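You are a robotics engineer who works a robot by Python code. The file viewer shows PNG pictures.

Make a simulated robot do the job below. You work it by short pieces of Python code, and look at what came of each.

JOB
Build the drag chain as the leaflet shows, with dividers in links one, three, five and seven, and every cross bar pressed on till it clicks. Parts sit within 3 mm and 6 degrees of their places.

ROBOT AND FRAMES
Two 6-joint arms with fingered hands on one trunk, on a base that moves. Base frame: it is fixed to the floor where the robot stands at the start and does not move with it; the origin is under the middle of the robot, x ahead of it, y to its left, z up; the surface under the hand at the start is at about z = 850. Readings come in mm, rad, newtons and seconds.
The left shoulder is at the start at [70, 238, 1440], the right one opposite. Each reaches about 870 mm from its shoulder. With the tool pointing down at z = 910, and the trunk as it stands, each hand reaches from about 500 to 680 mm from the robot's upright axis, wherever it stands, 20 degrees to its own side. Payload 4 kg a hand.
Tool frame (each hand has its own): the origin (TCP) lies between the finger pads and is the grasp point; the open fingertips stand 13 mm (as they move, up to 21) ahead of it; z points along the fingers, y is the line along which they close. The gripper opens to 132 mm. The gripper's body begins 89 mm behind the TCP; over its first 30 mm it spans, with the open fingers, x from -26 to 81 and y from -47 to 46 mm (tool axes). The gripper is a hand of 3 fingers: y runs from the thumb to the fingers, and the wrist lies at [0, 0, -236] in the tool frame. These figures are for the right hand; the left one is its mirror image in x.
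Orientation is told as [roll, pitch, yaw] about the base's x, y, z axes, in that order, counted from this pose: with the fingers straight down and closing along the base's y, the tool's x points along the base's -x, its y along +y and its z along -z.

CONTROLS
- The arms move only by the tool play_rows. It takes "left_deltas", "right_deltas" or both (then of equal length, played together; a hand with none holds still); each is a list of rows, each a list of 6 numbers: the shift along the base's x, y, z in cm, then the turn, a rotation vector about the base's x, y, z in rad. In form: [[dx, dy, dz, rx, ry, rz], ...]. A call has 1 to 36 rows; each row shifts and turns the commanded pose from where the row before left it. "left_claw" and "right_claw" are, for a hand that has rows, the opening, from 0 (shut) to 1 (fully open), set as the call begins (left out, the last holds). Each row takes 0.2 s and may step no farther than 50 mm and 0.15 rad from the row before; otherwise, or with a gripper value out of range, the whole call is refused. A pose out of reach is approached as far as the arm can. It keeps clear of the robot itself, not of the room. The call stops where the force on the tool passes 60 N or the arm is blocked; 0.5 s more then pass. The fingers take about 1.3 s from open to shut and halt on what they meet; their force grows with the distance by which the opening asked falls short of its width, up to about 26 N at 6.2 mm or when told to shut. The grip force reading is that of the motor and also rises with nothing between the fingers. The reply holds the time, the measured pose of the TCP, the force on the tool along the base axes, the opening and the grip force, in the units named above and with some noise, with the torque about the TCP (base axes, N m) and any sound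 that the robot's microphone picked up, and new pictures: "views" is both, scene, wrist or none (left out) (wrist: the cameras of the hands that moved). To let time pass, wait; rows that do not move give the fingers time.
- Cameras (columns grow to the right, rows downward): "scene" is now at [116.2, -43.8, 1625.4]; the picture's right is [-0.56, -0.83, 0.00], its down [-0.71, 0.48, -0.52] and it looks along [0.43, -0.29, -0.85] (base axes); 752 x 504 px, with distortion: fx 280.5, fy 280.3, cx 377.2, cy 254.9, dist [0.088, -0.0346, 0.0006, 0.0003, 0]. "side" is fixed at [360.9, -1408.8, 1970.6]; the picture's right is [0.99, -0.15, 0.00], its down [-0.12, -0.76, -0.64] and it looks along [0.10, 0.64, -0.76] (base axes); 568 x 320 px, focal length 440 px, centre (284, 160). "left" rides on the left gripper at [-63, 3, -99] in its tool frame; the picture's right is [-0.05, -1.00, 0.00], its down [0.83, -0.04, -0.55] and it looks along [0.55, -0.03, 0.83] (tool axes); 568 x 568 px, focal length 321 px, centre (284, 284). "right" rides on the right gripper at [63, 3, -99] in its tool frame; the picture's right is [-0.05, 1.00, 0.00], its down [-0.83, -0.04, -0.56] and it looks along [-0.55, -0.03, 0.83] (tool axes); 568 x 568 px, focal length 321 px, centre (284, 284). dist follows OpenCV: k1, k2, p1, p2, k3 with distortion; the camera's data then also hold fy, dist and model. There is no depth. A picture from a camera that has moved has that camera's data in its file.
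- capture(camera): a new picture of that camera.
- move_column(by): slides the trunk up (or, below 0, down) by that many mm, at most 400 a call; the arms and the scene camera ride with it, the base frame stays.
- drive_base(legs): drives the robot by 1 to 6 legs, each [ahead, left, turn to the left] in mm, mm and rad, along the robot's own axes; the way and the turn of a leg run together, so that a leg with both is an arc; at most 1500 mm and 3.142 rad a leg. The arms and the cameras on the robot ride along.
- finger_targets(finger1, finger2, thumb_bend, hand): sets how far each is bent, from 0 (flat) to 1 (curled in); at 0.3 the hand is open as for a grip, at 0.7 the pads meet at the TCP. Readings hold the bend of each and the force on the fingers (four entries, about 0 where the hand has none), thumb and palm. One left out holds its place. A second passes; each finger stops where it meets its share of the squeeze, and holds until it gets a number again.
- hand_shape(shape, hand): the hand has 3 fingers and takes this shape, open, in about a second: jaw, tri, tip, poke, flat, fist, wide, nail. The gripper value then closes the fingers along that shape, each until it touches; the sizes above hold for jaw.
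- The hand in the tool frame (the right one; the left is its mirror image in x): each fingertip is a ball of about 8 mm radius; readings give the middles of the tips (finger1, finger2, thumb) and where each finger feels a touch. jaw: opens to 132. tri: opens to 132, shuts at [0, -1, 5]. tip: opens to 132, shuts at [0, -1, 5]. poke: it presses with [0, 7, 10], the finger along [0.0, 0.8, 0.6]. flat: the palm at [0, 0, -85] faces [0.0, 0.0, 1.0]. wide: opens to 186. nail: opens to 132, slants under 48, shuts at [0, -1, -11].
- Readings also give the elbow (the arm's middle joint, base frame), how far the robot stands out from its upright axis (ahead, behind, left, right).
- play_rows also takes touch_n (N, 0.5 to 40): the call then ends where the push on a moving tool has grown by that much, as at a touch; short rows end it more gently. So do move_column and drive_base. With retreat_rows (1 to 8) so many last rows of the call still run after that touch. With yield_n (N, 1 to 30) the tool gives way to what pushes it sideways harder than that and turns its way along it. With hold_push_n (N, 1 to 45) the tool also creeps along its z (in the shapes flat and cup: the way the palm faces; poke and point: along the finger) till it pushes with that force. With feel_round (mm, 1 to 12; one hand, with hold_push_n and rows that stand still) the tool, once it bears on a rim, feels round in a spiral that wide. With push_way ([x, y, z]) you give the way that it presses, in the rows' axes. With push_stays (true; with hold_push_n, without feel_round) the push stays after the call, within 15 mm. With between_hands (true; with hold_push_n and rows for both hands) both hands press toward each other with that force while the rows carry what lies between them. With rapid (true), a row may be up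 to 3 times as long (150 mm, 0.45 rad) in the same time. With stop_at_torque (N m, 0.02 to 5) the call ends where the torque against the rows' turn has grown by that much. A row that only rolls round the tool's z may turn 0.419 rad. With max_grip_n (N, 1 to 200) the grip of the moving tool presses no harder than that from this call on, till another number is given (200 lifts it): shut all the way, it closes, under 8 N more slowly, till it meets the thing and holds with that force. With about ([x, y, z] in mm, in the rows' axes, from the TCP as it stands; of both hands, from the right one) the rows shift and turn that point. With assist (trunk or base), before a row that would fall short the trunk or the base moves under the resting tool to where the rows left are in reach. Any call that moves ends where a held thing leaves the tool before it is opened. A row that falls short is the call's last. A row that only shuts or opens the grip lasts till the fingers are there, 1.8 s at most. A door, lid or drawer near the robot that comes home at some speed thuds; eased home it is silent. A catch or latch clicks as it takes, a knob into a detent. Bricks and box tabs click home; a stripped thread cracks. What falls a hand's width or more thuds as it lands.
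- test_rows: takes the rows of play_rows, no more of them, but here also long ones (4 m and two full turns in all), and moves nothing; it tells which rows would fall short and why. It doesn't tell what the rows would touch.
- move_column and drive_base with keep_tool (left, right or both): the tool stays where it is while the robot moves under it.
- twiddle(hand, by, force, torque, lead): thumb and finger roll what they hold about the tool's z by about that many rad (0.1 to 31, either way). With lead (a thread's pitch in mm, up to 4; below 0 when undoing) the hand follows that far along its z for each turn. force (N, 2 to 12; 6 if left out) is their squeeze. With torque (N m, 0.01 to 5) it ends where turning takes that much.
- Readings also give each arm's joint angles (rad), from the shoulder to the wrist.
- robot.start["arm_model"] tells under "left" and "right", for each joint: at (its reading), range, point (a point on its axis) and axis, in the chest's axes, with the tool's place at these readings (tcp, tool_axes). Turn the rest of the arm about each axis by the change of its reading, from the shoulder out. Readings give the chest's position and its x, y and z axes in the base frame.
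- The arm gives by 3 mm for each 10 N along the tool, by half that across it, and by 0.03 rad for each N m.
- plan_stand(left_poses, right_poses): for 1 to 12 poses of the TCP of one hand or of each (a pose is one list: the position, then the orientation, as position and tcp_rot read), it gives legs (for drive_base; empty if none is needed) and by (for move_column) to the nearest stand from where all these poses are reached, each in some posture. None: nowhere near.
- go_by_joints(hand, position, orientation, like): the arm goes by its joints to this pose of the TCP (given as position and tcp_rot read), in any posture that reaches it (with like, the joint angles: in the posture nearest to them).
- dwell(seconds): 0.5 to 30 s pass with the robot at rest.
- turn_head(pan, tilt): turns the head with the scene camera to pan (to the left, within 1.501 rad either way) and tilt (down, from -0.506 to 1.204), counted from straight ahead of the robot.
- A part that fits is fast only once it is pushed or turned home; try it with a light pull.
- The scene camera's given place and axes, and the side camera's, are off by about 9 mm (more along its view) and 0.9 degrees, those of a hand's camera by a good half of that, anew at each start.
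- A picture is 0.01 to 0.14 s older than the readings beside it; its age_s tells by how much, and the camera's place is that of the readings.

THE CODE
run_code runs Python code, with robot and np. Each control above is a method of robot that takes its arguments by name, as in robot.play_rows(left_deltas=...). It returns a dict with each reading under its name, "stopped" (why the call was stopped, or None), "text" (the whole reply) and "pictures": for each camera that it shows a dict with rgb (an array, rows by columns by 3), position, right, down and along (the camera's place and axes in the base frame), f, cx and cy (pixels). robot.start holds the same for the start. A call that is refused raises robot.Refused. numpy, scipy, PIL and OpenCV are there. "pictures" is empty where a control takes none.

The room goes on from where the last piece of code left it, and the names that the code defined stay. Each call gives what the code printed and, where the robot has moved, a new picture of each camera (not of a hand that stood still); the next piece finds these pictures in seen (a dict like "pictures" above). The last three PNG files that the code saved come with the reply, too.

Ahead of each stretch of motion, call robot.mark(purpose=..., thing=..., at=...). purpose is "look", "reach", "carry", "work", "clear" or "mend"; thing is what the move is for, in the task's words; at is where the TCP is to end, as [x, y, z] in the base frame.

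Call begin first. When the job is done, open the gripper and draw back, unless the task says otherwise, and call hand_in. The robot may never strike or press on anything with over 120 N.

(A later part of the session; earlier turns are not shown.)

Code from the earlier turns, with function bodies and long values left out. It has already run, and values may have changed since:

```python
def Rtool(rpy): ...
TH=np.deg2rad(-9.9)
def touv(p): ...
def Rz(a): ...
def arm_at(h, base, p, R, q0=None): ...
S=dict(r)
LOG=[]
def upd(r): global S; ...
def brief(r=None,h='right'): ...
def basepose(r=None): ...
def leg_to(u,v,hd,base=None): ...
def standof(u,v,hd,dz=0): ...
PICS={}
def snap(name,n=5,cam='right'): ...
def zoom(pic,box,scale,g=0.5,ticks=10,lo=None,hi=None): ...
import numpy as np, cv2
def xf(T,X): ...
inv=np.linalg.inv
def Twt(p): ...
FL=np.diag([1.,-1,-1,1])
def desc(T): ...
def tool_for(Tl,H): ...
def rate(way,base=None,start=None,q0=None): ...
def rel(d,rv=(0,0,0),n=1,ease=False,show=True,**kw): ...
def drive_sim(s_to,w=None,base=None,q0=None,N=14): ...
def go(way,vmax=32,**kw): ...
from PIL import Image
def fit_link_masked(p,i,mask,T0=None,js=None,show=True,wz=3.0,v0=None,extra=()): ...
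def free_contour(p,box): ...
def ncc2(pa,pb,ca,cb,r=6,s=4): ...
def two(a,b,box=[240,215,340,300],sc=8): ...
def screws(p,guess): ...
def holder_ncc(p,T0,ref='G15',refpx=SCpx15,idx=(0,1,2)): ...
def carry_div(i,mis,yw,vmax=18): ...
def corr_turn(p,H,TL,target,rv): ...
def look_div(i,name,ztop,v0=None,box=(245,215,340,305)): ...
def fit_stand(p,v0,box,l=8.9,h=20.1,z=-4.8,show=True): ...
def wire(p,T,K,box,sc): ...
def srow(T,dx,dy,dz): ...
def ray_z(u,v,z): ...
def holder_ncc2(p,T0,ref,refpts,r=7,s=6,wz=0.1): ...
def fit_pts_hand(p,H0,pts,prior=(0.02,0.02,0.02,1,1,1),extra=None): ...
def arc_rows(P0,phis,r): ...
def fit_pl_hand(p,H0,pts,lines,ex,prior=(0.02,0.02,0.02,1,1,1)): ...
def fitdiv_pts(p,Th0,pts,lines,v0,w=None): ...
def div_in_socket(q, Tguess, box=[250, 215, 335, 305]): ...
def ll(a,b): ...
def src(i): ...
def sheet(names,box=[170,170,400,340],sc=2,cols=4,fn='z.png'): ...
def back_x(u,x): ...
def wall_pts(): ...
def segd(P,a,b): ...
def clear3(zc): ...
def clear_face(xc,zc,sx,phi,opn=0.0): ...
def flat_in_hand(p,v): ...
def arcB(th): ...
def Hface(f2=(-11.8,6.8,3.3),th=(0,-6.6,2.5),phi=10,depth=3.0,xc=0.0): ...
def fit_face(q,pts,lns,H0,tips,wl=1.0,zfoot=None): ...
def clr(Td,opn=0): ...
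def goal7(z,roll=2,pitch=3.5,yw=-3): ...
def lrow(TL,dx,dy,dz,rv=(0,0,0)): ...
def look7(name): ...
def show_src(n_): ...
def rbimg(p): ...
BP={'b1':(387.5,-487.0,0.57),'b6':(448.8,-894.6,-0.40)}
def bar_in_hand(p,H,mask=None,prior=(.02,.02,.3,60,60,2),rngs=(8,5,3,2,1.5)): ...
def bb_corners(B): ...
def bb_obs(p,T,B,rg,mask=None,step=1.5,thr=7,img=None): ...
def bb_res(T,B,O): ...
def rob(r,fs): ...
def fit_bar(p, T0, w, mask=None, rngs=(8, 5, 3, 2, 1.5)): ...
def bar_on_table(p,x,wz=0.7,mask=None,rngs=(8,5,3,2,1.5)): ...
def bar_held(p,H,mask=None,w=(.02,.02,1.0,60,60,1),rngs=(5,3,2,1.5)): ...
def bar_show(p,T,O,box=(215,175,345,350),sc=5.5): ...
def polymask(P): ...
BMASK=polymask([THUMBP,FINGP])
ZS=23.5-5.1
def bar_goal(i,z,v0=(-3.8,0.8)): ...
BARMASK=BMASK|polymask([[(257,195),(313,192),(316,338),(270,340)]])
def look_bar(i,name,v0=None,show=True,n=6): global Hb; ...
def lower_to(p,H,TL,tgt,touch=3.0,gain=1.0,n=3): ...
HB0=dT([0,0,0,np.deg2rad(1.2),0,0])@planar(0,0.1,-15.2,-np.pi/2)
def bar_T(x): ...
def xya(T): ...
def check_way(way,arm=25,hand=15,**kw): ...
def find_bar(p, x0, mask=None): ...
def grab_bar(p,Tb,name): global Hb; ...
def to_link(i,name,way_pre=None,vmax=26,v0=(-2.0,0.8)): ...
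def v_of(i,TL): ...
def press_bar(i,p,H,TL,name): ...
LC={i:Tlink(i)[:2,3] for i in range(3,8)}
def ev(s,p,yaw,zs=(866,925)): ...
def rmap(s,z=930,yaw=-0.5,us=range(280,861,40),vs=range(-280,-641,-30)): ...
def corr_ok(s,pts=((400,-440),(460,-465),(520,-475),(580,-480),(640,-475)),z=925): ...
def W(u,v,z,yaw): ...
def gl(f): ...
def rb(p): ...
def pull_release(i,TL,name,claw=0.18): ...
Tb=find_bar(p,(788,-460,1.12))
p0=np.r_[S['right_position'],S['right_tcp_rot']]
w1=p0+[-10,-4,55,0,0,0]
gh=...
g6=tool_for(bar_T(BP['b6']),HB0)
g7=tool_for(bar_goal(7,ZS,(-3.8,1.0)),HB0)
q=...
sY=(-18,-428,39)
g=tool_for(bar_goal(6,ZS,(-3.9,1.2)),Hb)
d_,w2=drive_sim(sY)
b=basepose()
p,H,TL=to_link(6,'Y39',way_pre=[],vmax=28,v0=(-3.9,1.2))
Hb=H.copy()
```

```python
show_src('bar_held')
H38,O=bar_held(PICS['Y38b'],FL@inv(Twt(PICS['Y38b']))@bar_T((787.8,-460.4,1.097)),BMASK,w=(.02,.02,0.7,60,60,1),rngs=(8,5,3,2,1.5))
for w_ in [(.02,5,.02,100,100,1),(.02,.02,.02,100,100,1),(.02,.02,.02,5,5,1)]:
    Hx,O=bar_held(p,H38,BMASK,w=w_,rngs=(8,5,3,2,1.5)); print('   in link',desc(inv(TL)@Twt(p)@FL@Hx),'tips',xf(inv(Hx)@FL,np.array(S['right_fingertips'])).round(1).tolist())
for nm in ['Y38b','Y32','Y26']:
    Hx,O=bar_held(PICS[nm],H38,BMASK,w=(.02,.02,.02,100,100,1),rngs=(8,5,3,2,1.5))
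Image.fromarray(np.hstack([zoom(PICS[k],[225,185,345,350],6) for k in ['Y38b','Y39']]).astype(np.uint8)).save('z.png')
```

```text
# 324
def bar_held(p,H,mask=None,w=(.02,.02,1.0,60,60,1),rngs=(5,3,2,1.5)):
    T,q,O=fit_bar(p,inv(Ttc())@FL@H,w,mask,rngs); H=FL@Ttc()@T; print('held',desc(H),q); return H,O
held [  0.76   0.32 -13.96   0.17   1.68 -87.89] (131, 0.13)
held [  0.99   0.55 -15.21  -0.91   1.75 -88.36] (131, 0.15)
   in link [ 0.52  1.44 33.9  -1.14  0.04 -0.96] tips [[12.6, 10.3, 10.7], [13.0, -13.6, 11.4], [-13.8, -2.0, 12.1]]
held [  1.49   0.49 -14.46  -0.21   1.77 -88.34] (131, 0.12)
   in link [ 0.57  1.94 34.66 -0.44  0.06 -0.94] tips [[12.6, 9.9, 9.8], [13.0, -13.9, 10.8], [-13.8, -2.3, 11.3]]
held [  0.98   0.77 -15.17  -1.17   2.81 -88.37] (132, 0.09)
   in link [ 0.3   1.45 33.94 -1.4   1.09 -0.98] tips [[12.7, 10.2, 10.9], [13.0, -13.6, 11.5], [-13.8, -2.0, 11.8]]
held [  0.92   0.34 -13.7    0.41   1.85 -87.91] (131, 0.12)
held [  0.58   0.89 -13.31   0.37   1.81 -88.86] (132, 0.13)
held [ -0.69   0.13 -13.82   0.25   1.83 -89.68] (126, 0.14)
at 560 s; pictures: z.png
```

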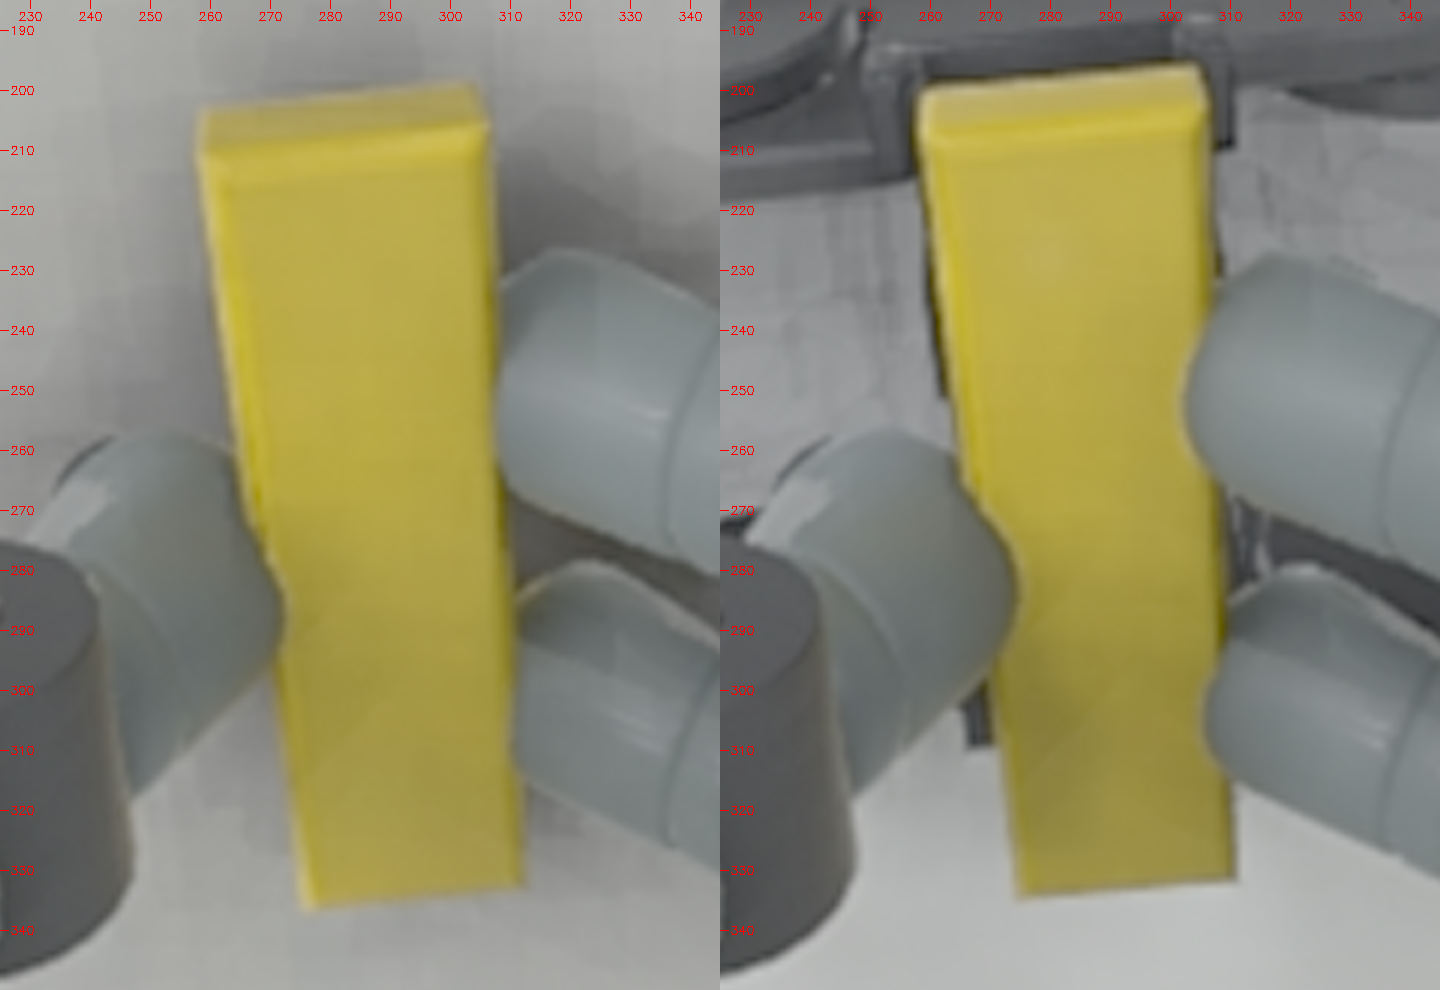

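```python
H,O=bar_held(p,H38,BMASK,w=(.02,2,.05,100,100,1),rngs=(8,5,3,2,1.5)); Hb=H.copy()
print('in link',desc(inv(TL)@Twt(p)@FL@H))
lower_to(p,H,TL,[-0.15,-0.5,25.0])
p,H,TL=look_bar(6,'Y40',v0=v_of(6,TL))
```

```text
held [  1.29   0.52 -14.75  -0.49   1.77 -88.34] (131, 0.12)
in link [ 0.55  1.75 34.36 -0.72  0.05 -0.94]
move [ 2.26 -1.08 -9.38] [0.   0.01 0.02]
t561.5 pos [215.8, -546.3, 893.5] rot [0.03, 0.006, -0.21] F [0.7, 1.6, 0.1] M [-0.01, -0.03, 0.02] w 12.3 gf 25.9 ff [12.6, 12.8, 0.1, 0.0, 24.0, 0.0] stop None ["right joints allow a turn about the tool's z of: [3.665, -2.094]"]
held [  1.24   0.54 -14.48  -1.04   1.82 -88.27] (133, 0.14)
link 6 [-4.    1.55  1.24  0.    0.01 -0.48] 113 115 0.12
bar in link [-0.66 -1.24 24.12 -0.7   0.34  0.73]
at 562 s; pictures: scene, right, side, z.png
```

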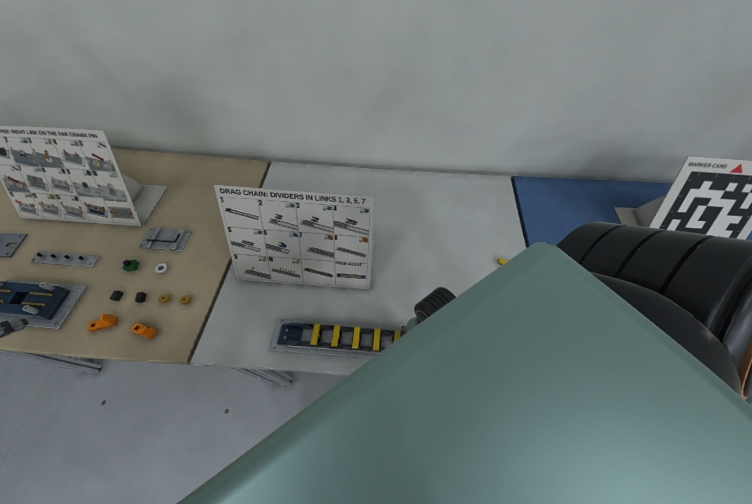

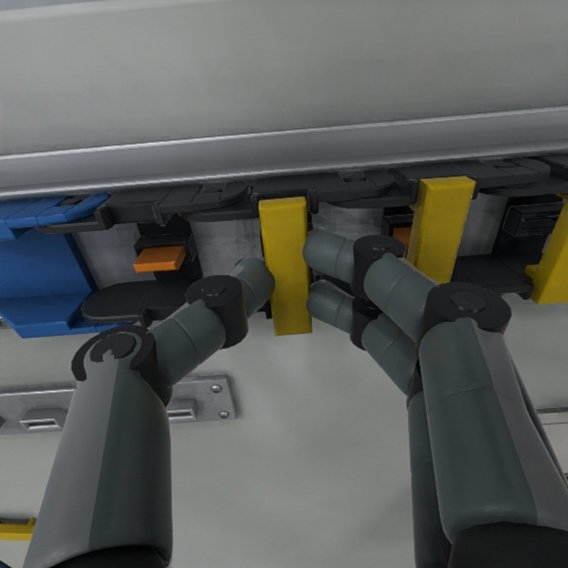

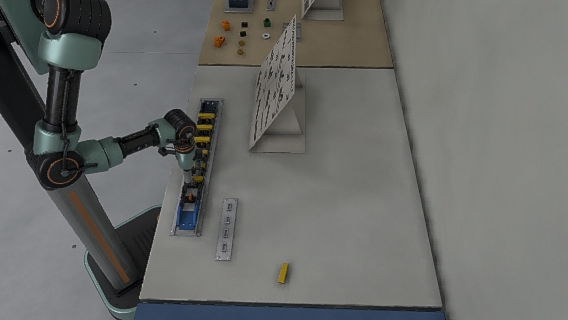

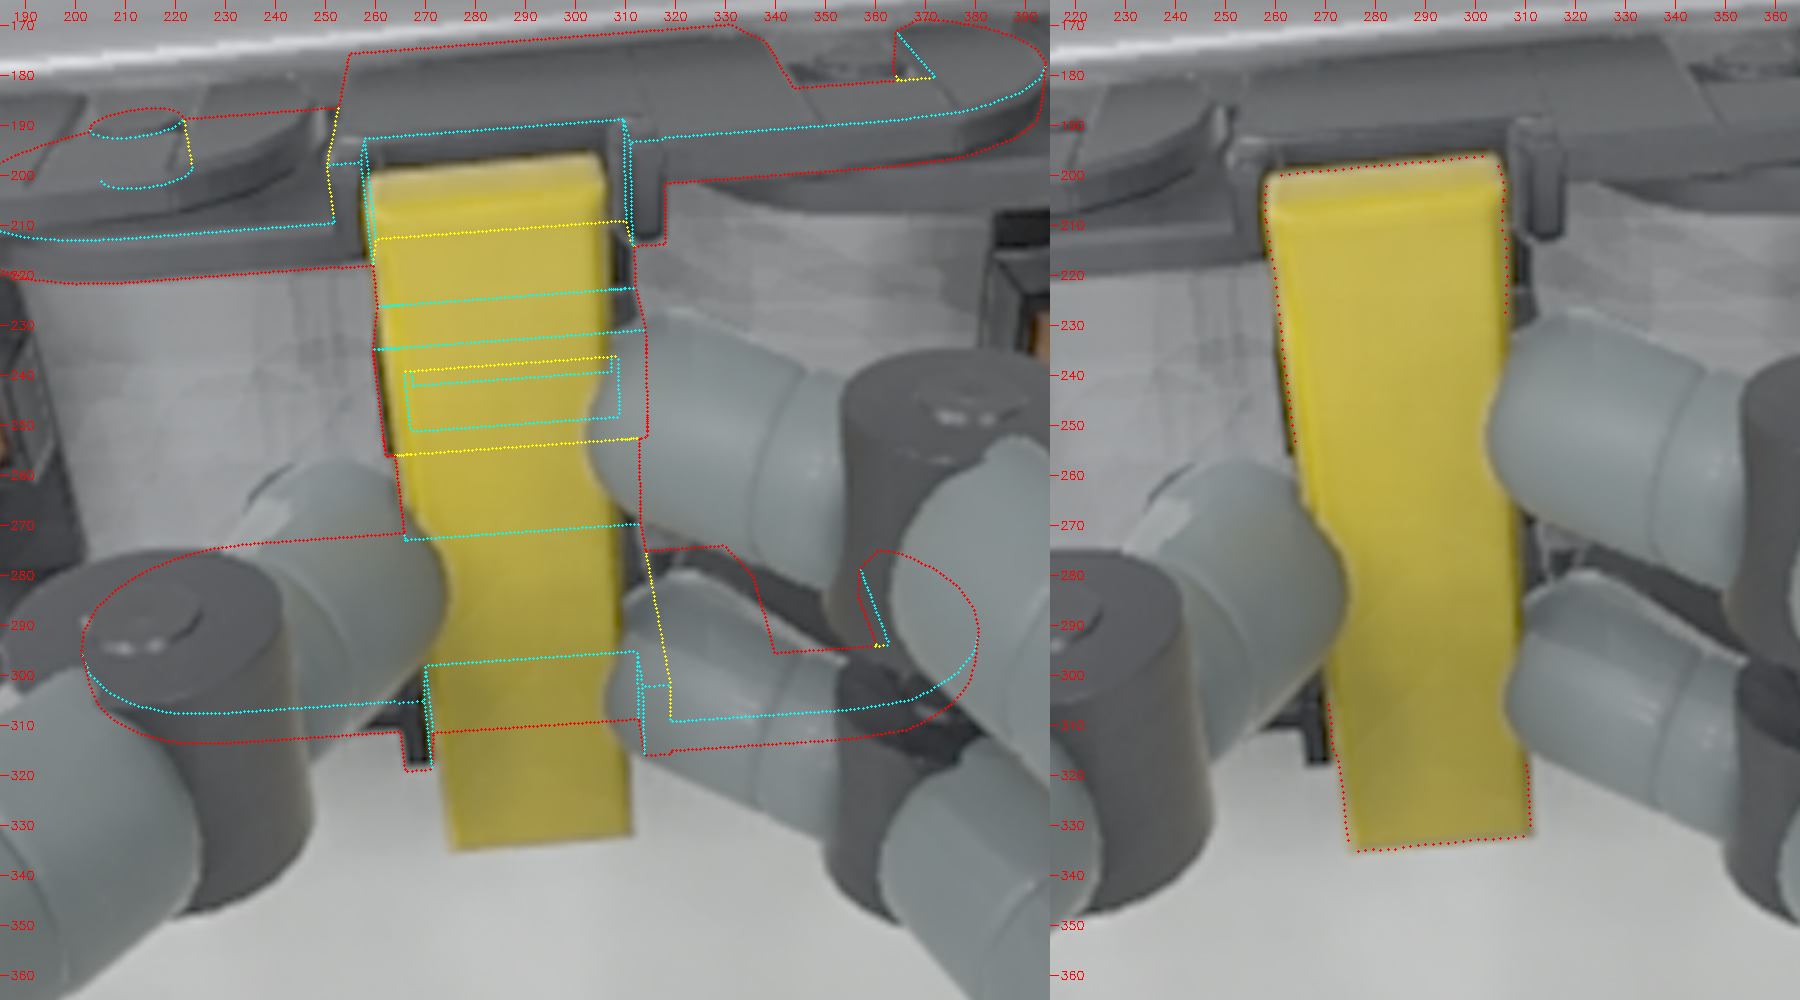

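```python
p,H,TL=press_bar(6,p,H,TL,'Y41')
```

```text
t563.8 pos [213.7, -544.9, 890.1] rot [0.028, 0.01, -0.211] F [-0.2, 1.1, 3.9] M [0.06, 0.05, 0.02] w 12.5 gf 26.3 ff [14.7, 12.1, 0.1, 0.0, 25.5, 0.0] stop stopped in row 7 (right hand): the force on the tool changed by as much as was asked; the commanded pose now lies on the row's line, as far along as the tool got ["right joints allow a turn about the tool's z of: [3.665, -2.094]", 'heard: snap', "stopped in row 7 (right hand): the force on the tool changed by as much as was asked; the commanded pose now lies on the row's line, as far along as the tool got"]
HEARD snap [[10.9, 7.5, 5.1], [-11.7, 8.3, 3.4], [0.8, -8.8, 4.1]]
held [  1.05   0.88 -15.28   0.2    1.8  -88.4 ] (129, 0.12)
link 6 [-4.15  0.78  0.32  0.    0.01  0.02] 152 155 0.11
bar in link [-0.24 -0.41 18.28  0.67  0.24  0.15]
at 564 s; pictures: scene, right, side, z.png
```

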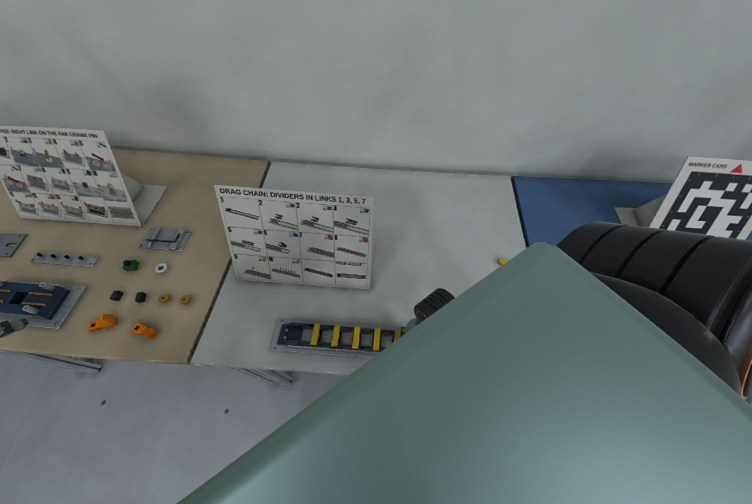

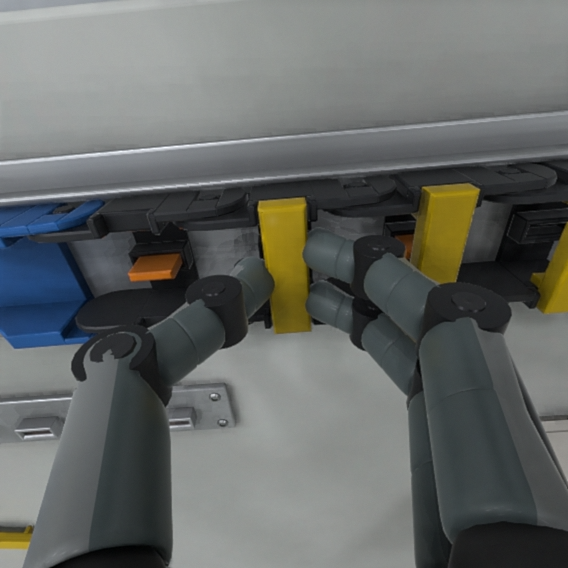

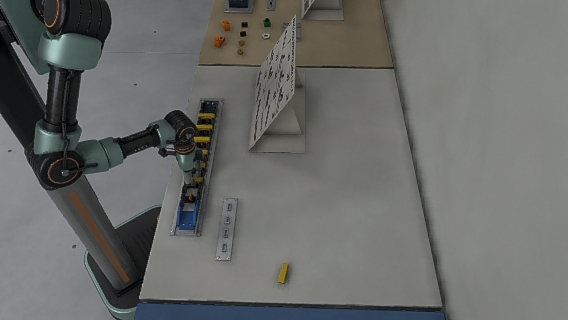

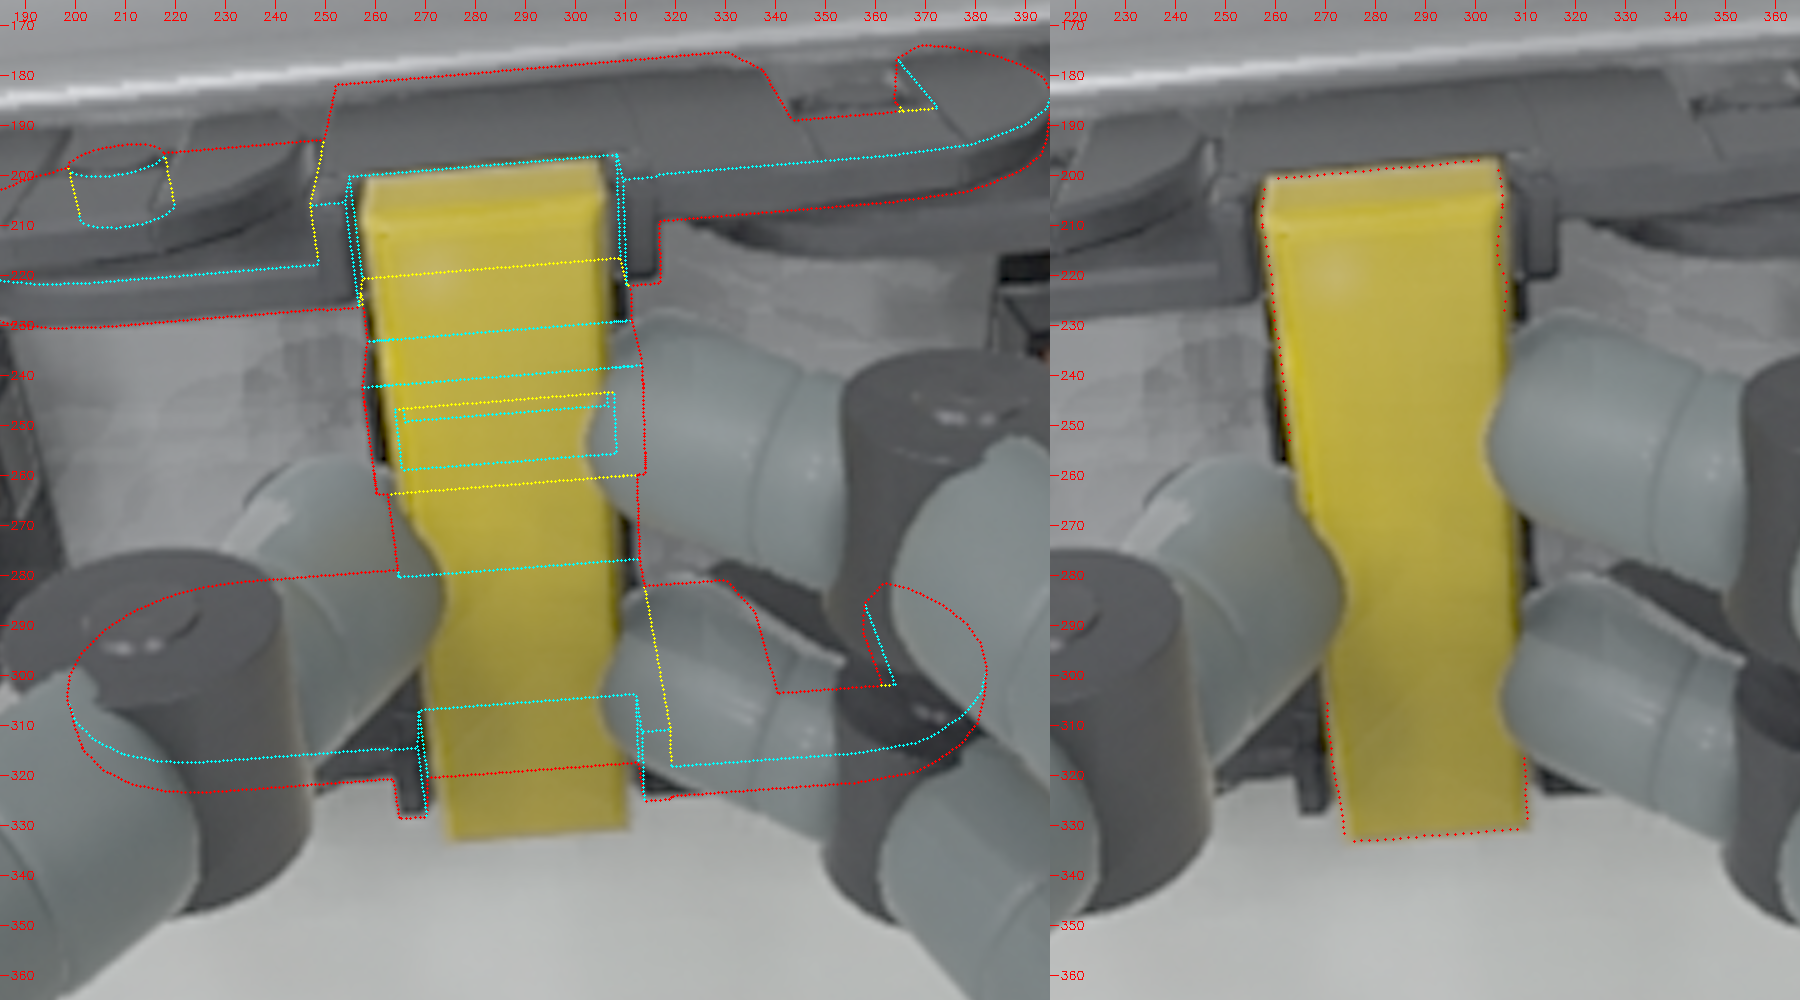

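```python
Hb=H.copy(); Hb[2,3]-=0.5; Hb[0,3]-=0.35
pull_release(6,TL,('Y41','Y42'))
p=snap('Y43',6)
TLc=fit_link_masked(p,6,BARMASK,wz=0.5,v0=v_of(6,TL))
Hc,O=bar_held(p,Hb,BMASK,w=(.02,.02,0.7,60,60,1)); print('bar in link',desc(inv(TLc)@Twt(p)@FL@Hc))
```

```text
t564.5 pos [214.5, -545.3, 890.7] rot [0.028, 0.01, -0.211] F [1.1, 2.6, 0.3] M [0.04, 0.02, 0.0] w 12.5 gf 26.0 ff [14.4, 12.4, 0.0, 0.1, 24.4, 0.0] stop None ["right joints allow a turn about the tool's z of: [3.665, -2.094]"]
held [  0.97   0.83 -15.52  -0.09   1.81 -88.36] (128, 0.09)
link 6 [-4.63  1.73  2.19 -0.01 -0.01  0.08] 151 155 0.14
bar in link [-0.33 -0.59 18.18  0.49  0.21  0.13]
hand rose 0.6 bar in link z 18.18 link rose 1.87
t565.2 pos [215.2, -545.6, 889.1] rot [0.028, 0.009, -0.211] F [1.0, 3.2, 2.7] M [0.01, 0.05, -0.02] w 12.3 gf 26.1 ff [14.9, 11.0, 0.1, 0.0, 23.8, 0.0] stop None ["right joints allow a turn about the tool's z of: [3.665, -2.094]"]
t566.5 pos [215.8, -546.6, 888.9] rot [0.027, 0.009, -0.211] F [-0.9, 1.1, 0.3] M [0.0, 0.04, 0.0] w 22.1 gf 0.1 ff [0.0, 0.2, 0.0, 0.1, 0.0, 0.1] stop None ["right joints allow a turn about the tool's z of: [3.665, -2.094]"]
[[11.6, 19.6, 5.2], [-12.1, 18.9, 5.2], [-0.6, -20.3, 3.8]] None
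link 6 [-4.31  0.63  1.12 -0.    0.    0.04] 109 115 0.11
held [  0.81  -0.93 -14.93   0.38   1.78 -88.41] (130, 0.1)
bar in link [-0.29 -0.38 18.25  0.79  0.39  0.13]
at 566 s; pictures: scene, right, side, y.png
```

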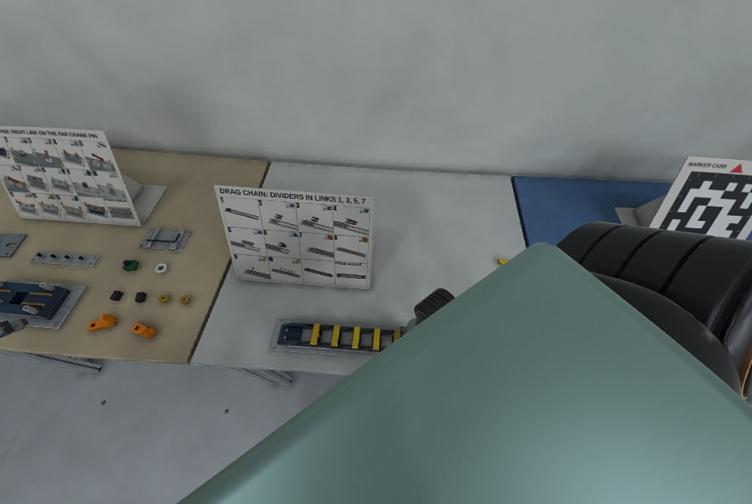

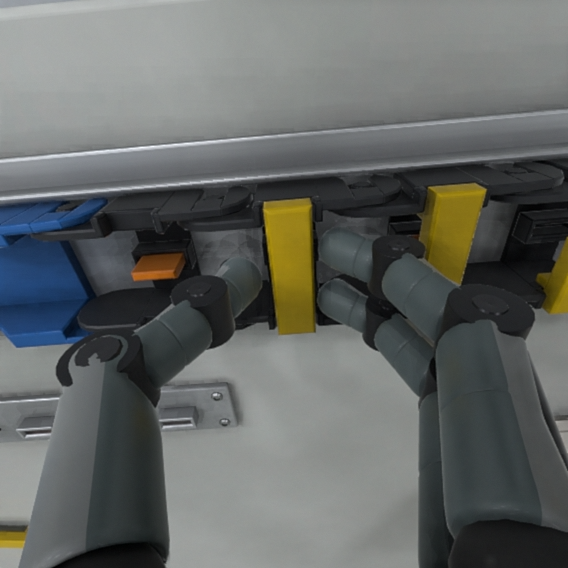

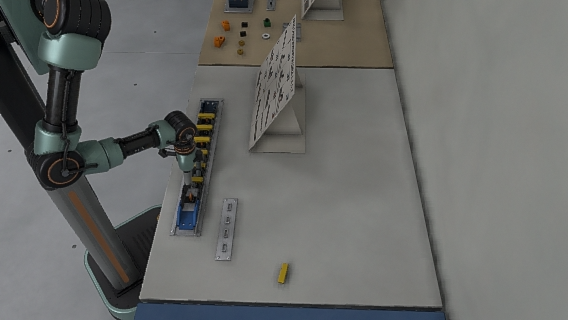

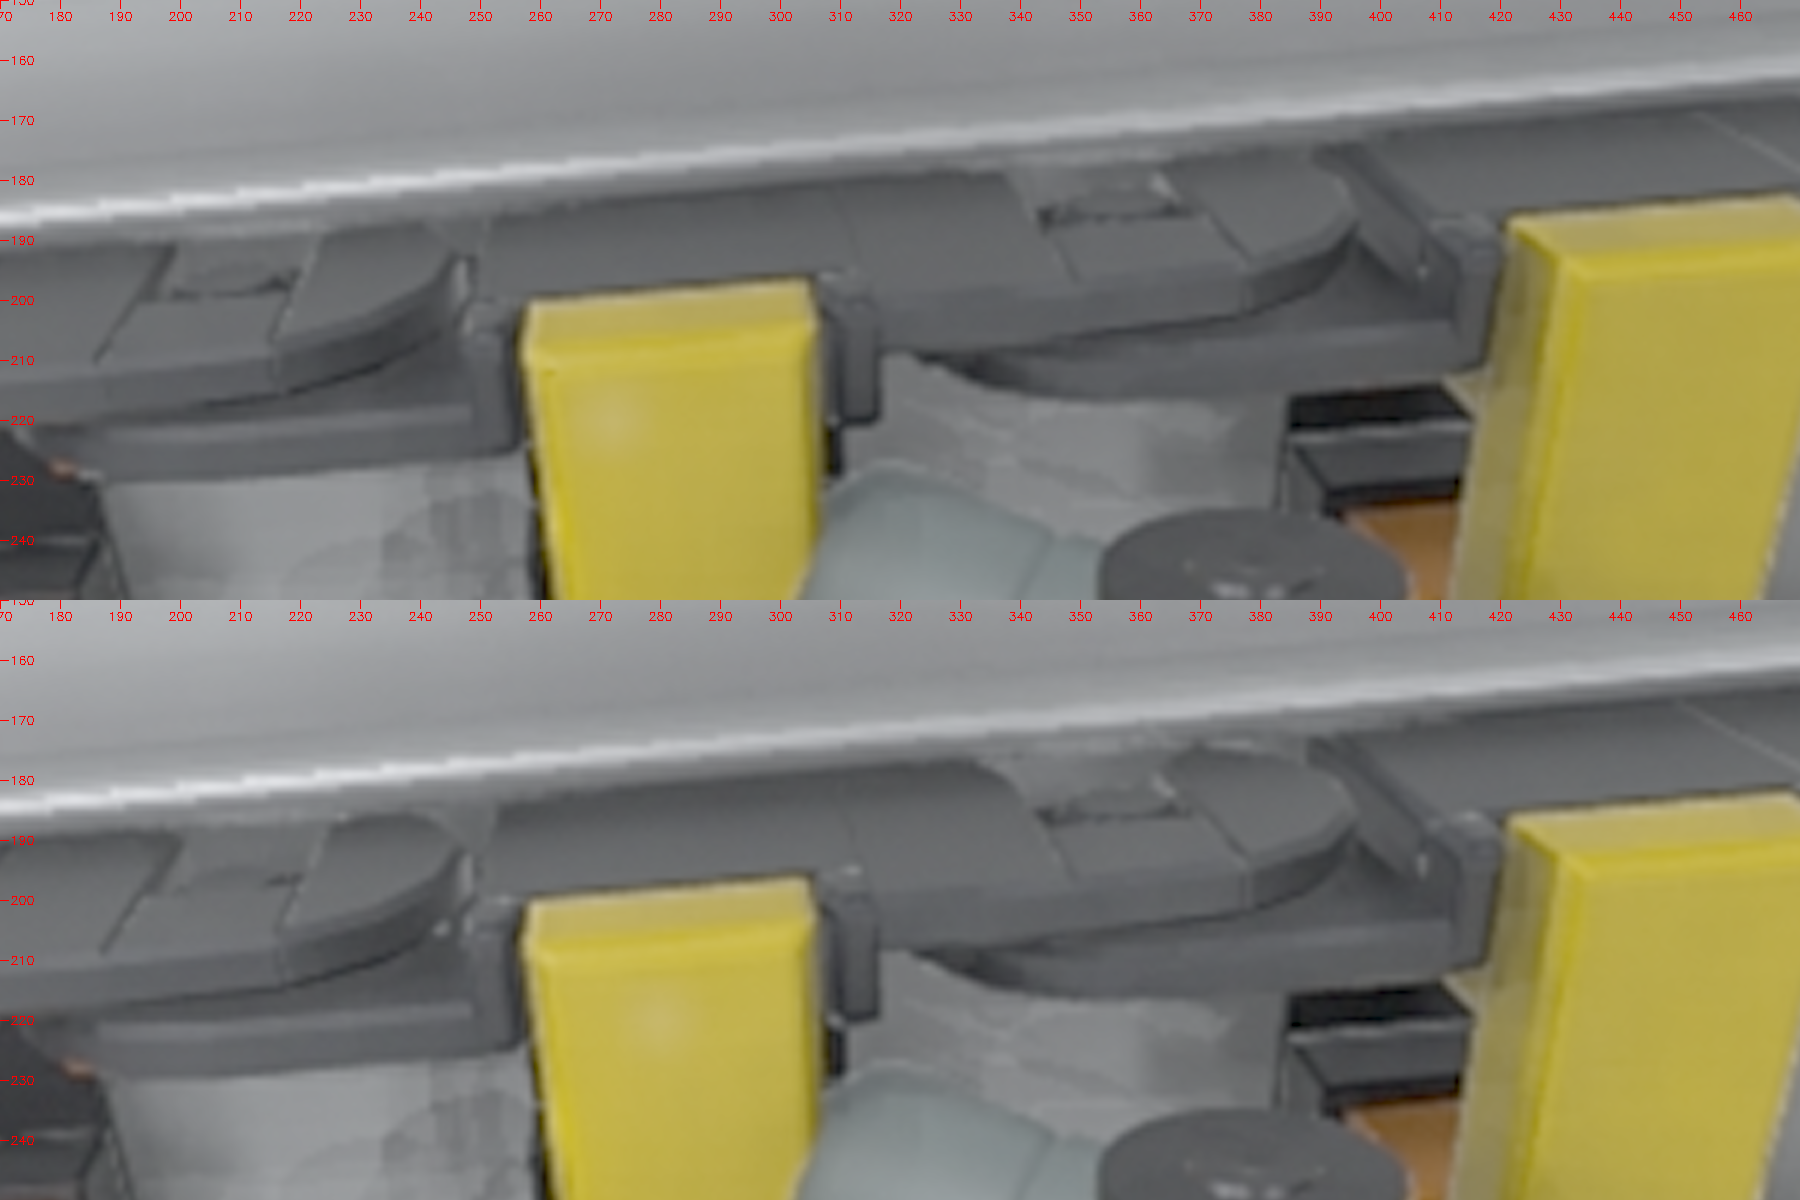

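```python
gb=tool_for(bar_T((446,-890,-0.40)),HB0); print(gb.round(2),touv(gb[:3]))
rel([0,0,32],n=2)
assert not S['stopped']
p0=np.r_[S['right_position'],S['right_tcp_rot']]
way2=[p0*0.85+gb*0.15,p0*0.15+gb*0.85,gb+[0,0,28,0,0,0]]; way2[0][2]=928; way2[1][2]=915
check_way(way2,hand=25)
robot.mark(purpose='reach',thing='cross bar for link seven',at=list(map(float,gb[:3])))
go(way2,claw=0.26,vmax=34,check=True)
p=snap('Y44',6); Tb=find_bar(p,BP['b6'])
```

```text
[ 446.09 -890.04  865.4     0.02    0.     -1.97] [ 592.47 -800.09]
t567.2 pos [214.3, -546.0, 921.2] rot [0.028, 0.009, -0.211] F [0.7, 0.4, -0.3] M [-0.01, 0.0, 0.0] w 23.4 gf 0.1 ff [0.0, 0.0, 0.0, 0.0, 0.0, 0.1] stop None ["right joints allow a turn about the tool's z of: [3.665, -2.094]"]
{'n': 15, 'err': 0.1, 'q1': -0.8, 'q2': (0.18, 1.16), 'q4': (0.96, 2.13), 'q6': -1.43, 'q7': (-0.77, 0.42), 'arm': 278, 'hand': 181}
t571.4 pos [448.0, -889.2, 893.6] rot [0.021, -0.002, -1.969] F [0.3, 0.4, 0.5] M [0.01, 0.0, 0.0] w 34.6 gf 0.1 ff [0.1, 0.0, 0.0, 0.1, 0.1, 0.1] stop None ["right joints allow a turn about the tool's z of: [2.618, -3.316]"]
patch [ 444.7 -885.7] -0.42 4337
bar [ 442.83 -890.12  851.16    0.      0.    -23.32] (171, 0.07) in hand [ -1.46   4.77 -43.2    0.08   1.25 -90.45]
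at 571 s; pictures: scene, right, side
```

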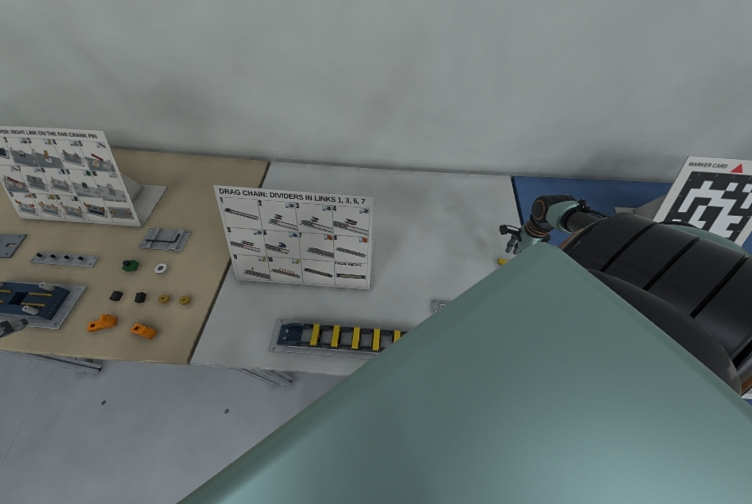

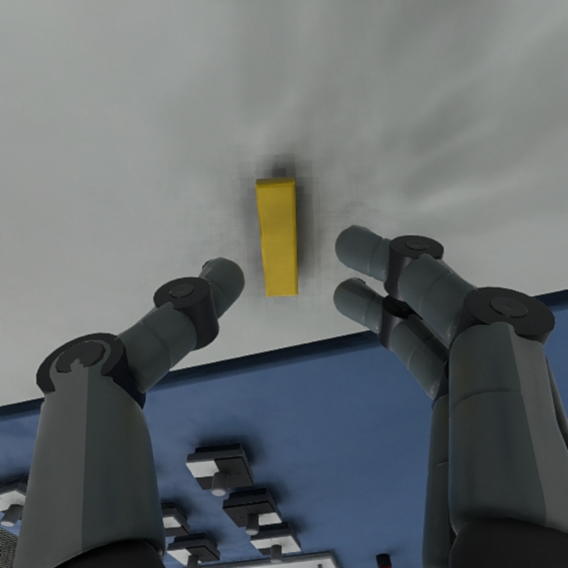

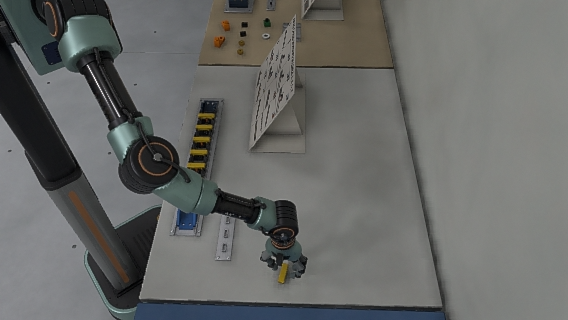

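```python
p=grab_bar(p,Tb,'Y45')
```

```text
t572.8 pos [441.8, -888.6, 865.0] rot [0.018, -0.004, -1.976] F [0.5, -0.1, -0.2] M [0.01, 0.0, -0.01] w 34.6 gf 0.0 ff [0.1, 0.0, 0.0, 0.0, 0.0, 0.0] stop None ["right joints allow a turn about the tool's z of: [2.618, -3.142]"]
bar [ 442.36 -887.98  848.89   -0.      0.    -23.36] (223, 0.1) in hand [  1.26   0.07 -15.52   0.22   1.   -89.96]
t573.5 pos [443.0, -888.3, 866.1] rot [0.017, -0.004, -1.978] F [0.6, 0.0, 0.4] M [-0.01, -0.02, 0.0] w 22.0 gf 0.1 ff [0.0, 0.1, 0.0, 0.0, 0.0, 0.1] stop None ["right joints allow a turn about the tool's z of: [2.618, -3.142]"]
t574.4 pos [442.8, -888.4, 865.9] rot [0.017, -0.004, -1.978] F [-0.6, -0.2, -0.7] M [-0.02, -0.01, 0.02] w 11.7 gf 25.8 ff [12.1, 11.3, 0.0, 0.0, 23.4, 0.1] stop None ["right joints allow a turn about the tool's z of: [2.618, -3.142]"]
held [  0.39   1.18 -14.31   0.14   1.4  -87.43] (129, 0.1)
tips [[13.9, 10.7, 10.2], [13.4, -13.1, 9.7], [-13.0, 0.3, 10.3]]
at 574 s; pictures: scene, right, side
```

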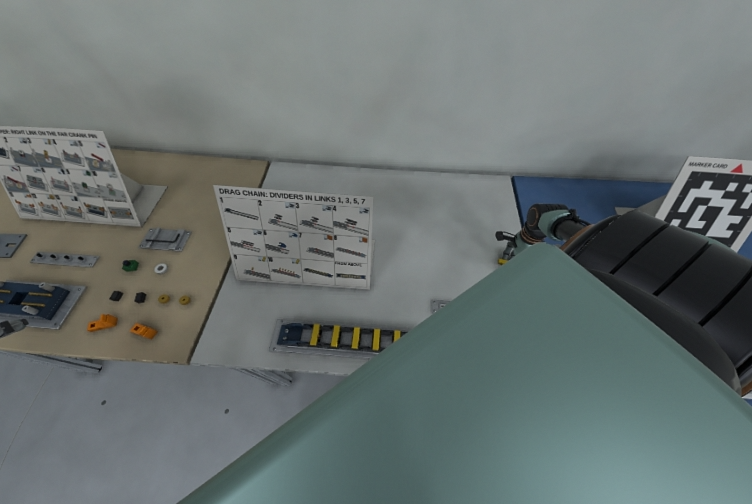

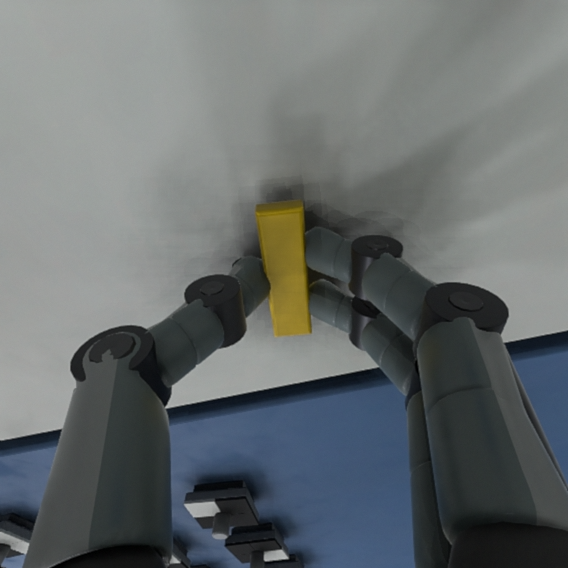

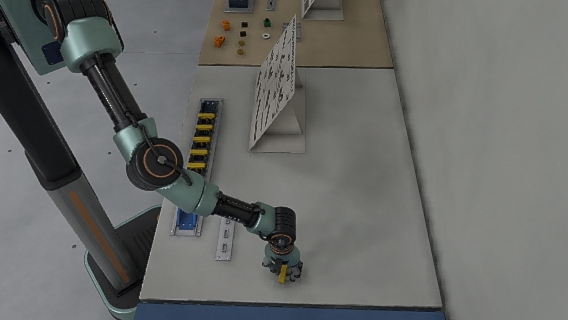

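```python
p,H,TL=to_link(7,'Y46',vmax=28,v0=(-4.3,1.0)); Hb=H.copy()
```

```text
{'n': 17, 'err': 0.3, 'q1': -0.9, 'q2': (0.38, 1.24), 'q4': (0.85, 2.11), 'q6': -1.25, 'q7': (-0.65, 0.45), 'arm': 304, 'hand': 212}
t579.1 pos [205.0, -602.2, 900.7] rot [0.026, 0.001, -0.233] F [0.5, 0.4, -0.3] M [0.0, -0.02, -0.01] w 11.7 gf 26.2 ff [13.1, 11.5, 0.0, 0.0, 24.5, 0.1] stop None ["right joints allow a turn about the tool's z of: [3.665, -2.269]"]
held [  0.52   0.63 -14.07   0.18   1.55 -87.48] (128, 0.16)
link 7 [-3.44  1.37 -0.39 -0.   -0.   -0.24] 71 80 0.1
bar in link [-1.53 -2.05 30.78  0.19  0.11 -0.01]
at 579 s; pictures: scene, right, side, z.png
```

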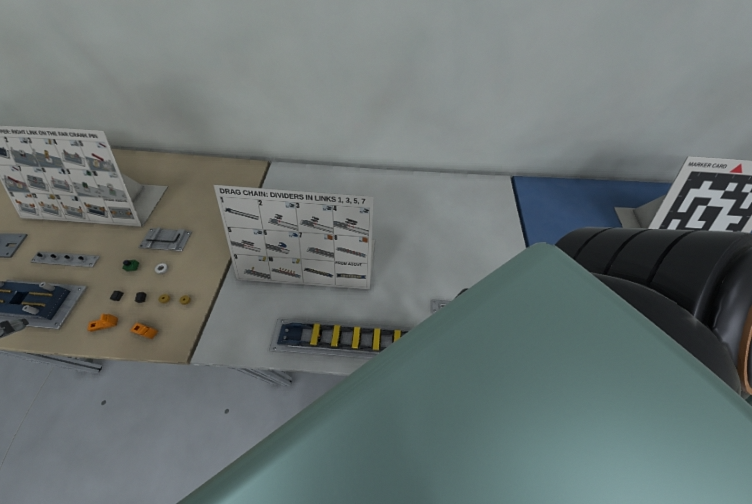

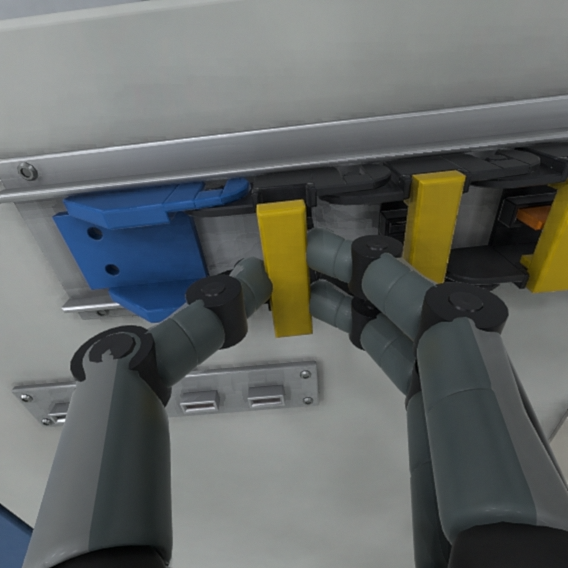

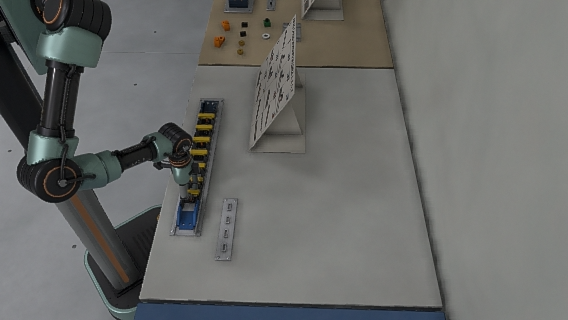

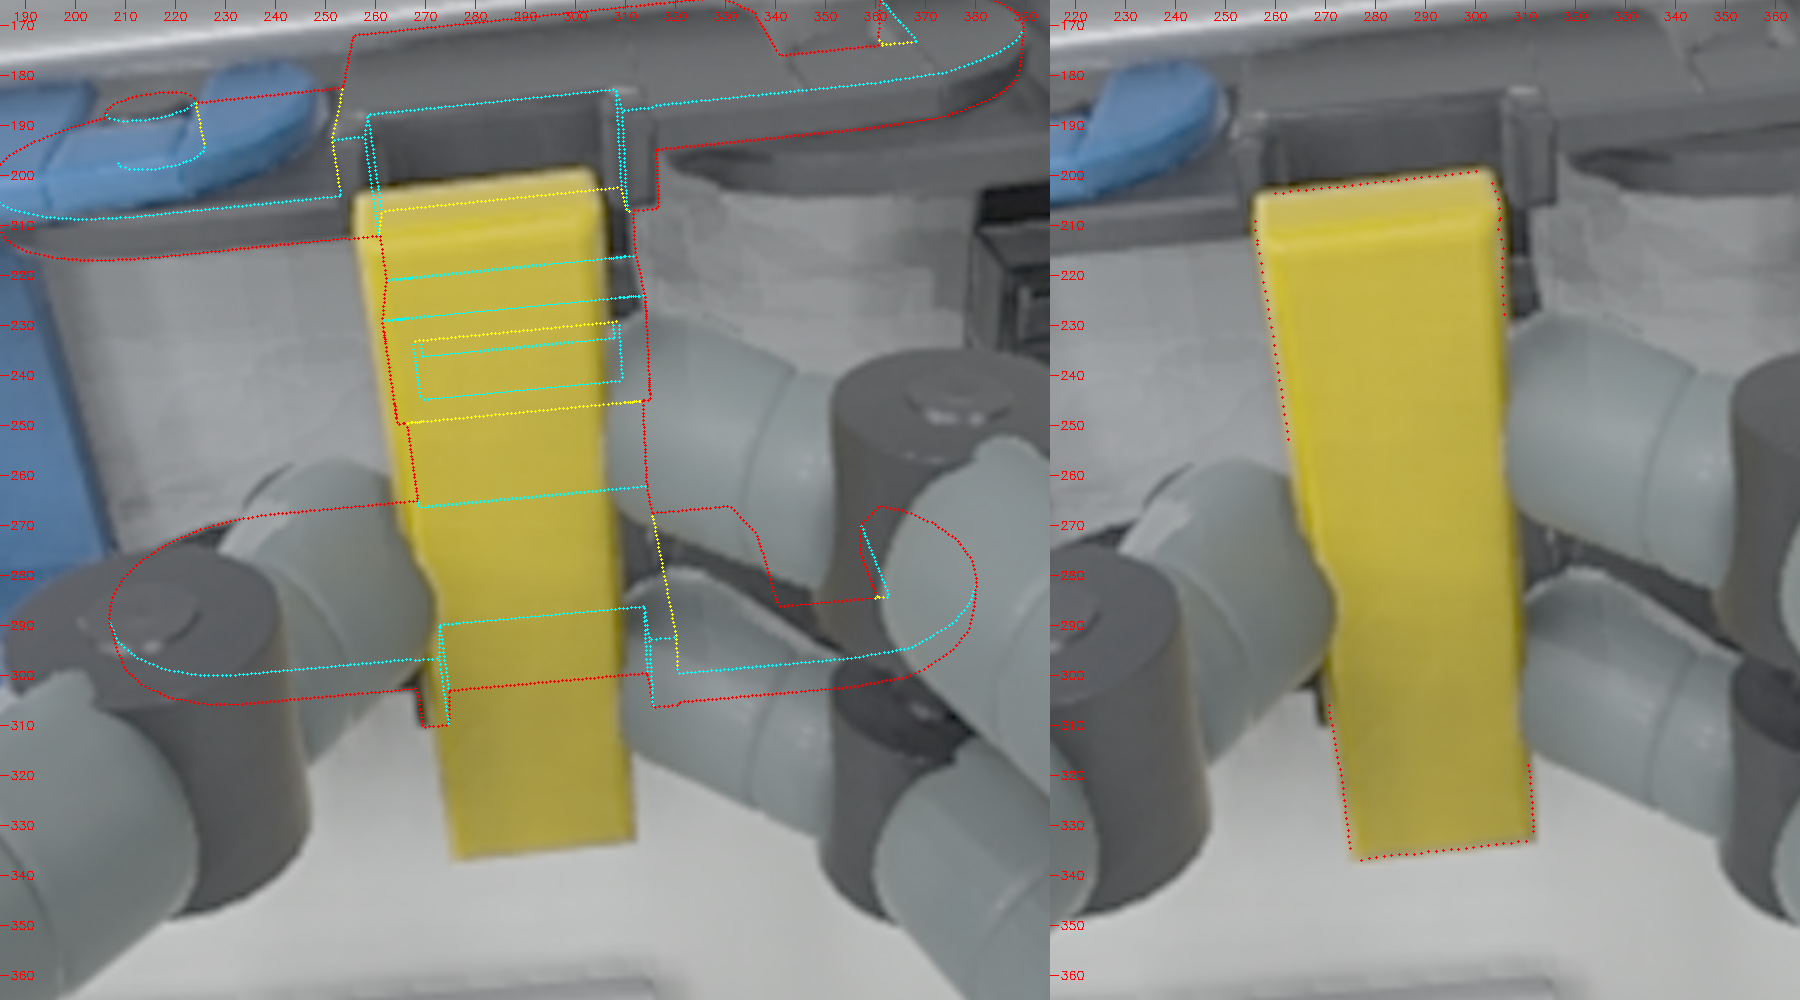

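```python
lower_to(p,H,TL,[-0.15,-0.5,25.0])
p,H,TL=look_bar(7,'Y47',v0=v_of(7,TL))
e=(inv(TL)@Twt(p)@FL@H)[:3,3]
assert abs(e[0]+0.15)<0.9 and abs(e[1]+0.55)<0.9 and not S['stopped'], e
p,H,TL=press_bar(7,p,H,TL,'Y48')
```

```text
move [-1.26  1.65 -5.78] [0. 0. 0.]
t580.1 pos [204.6, -599.2, 895.1] rot [0.026, 0.001, -0.233] F [0.9, -0.7, 0.7] M [0.02, 0.01, -0.03] w 11.7 gf 26.2 ff [13.2, 11.5, 0.0, 0.1, 24.5, 0.0] stop None ["right joints allow a turn about the tool's z of: [3.665, -2.269]"]
held [  0.55   0.79 -13.98   0.26   1.73 -87.24] (128, 0.17)
link 7 [-4.06  2.57 -1.2   0.   -0.   -0.46] 111 118 0.09
bar in link [ 1.15 -0.6  25.85  0.1   0.22  0.52]
Traceback (most recent call last):
  File "code386", line 5, in <module>
    assert abs(e[0]+0.15)<0.9 and abs(e[1]+0.55)<0.9 and not S['stopped'], e
           ^^^^^^^^^^^^^^^^^^^^^^^^^^^^^^^^^^^^^^^^^^^^^^^^^^^^^^^^^^^^^^
AssertionError: [ 1.15 -0.6  25.85]
at 580 s; pictures: scene, right, side, z.png
```

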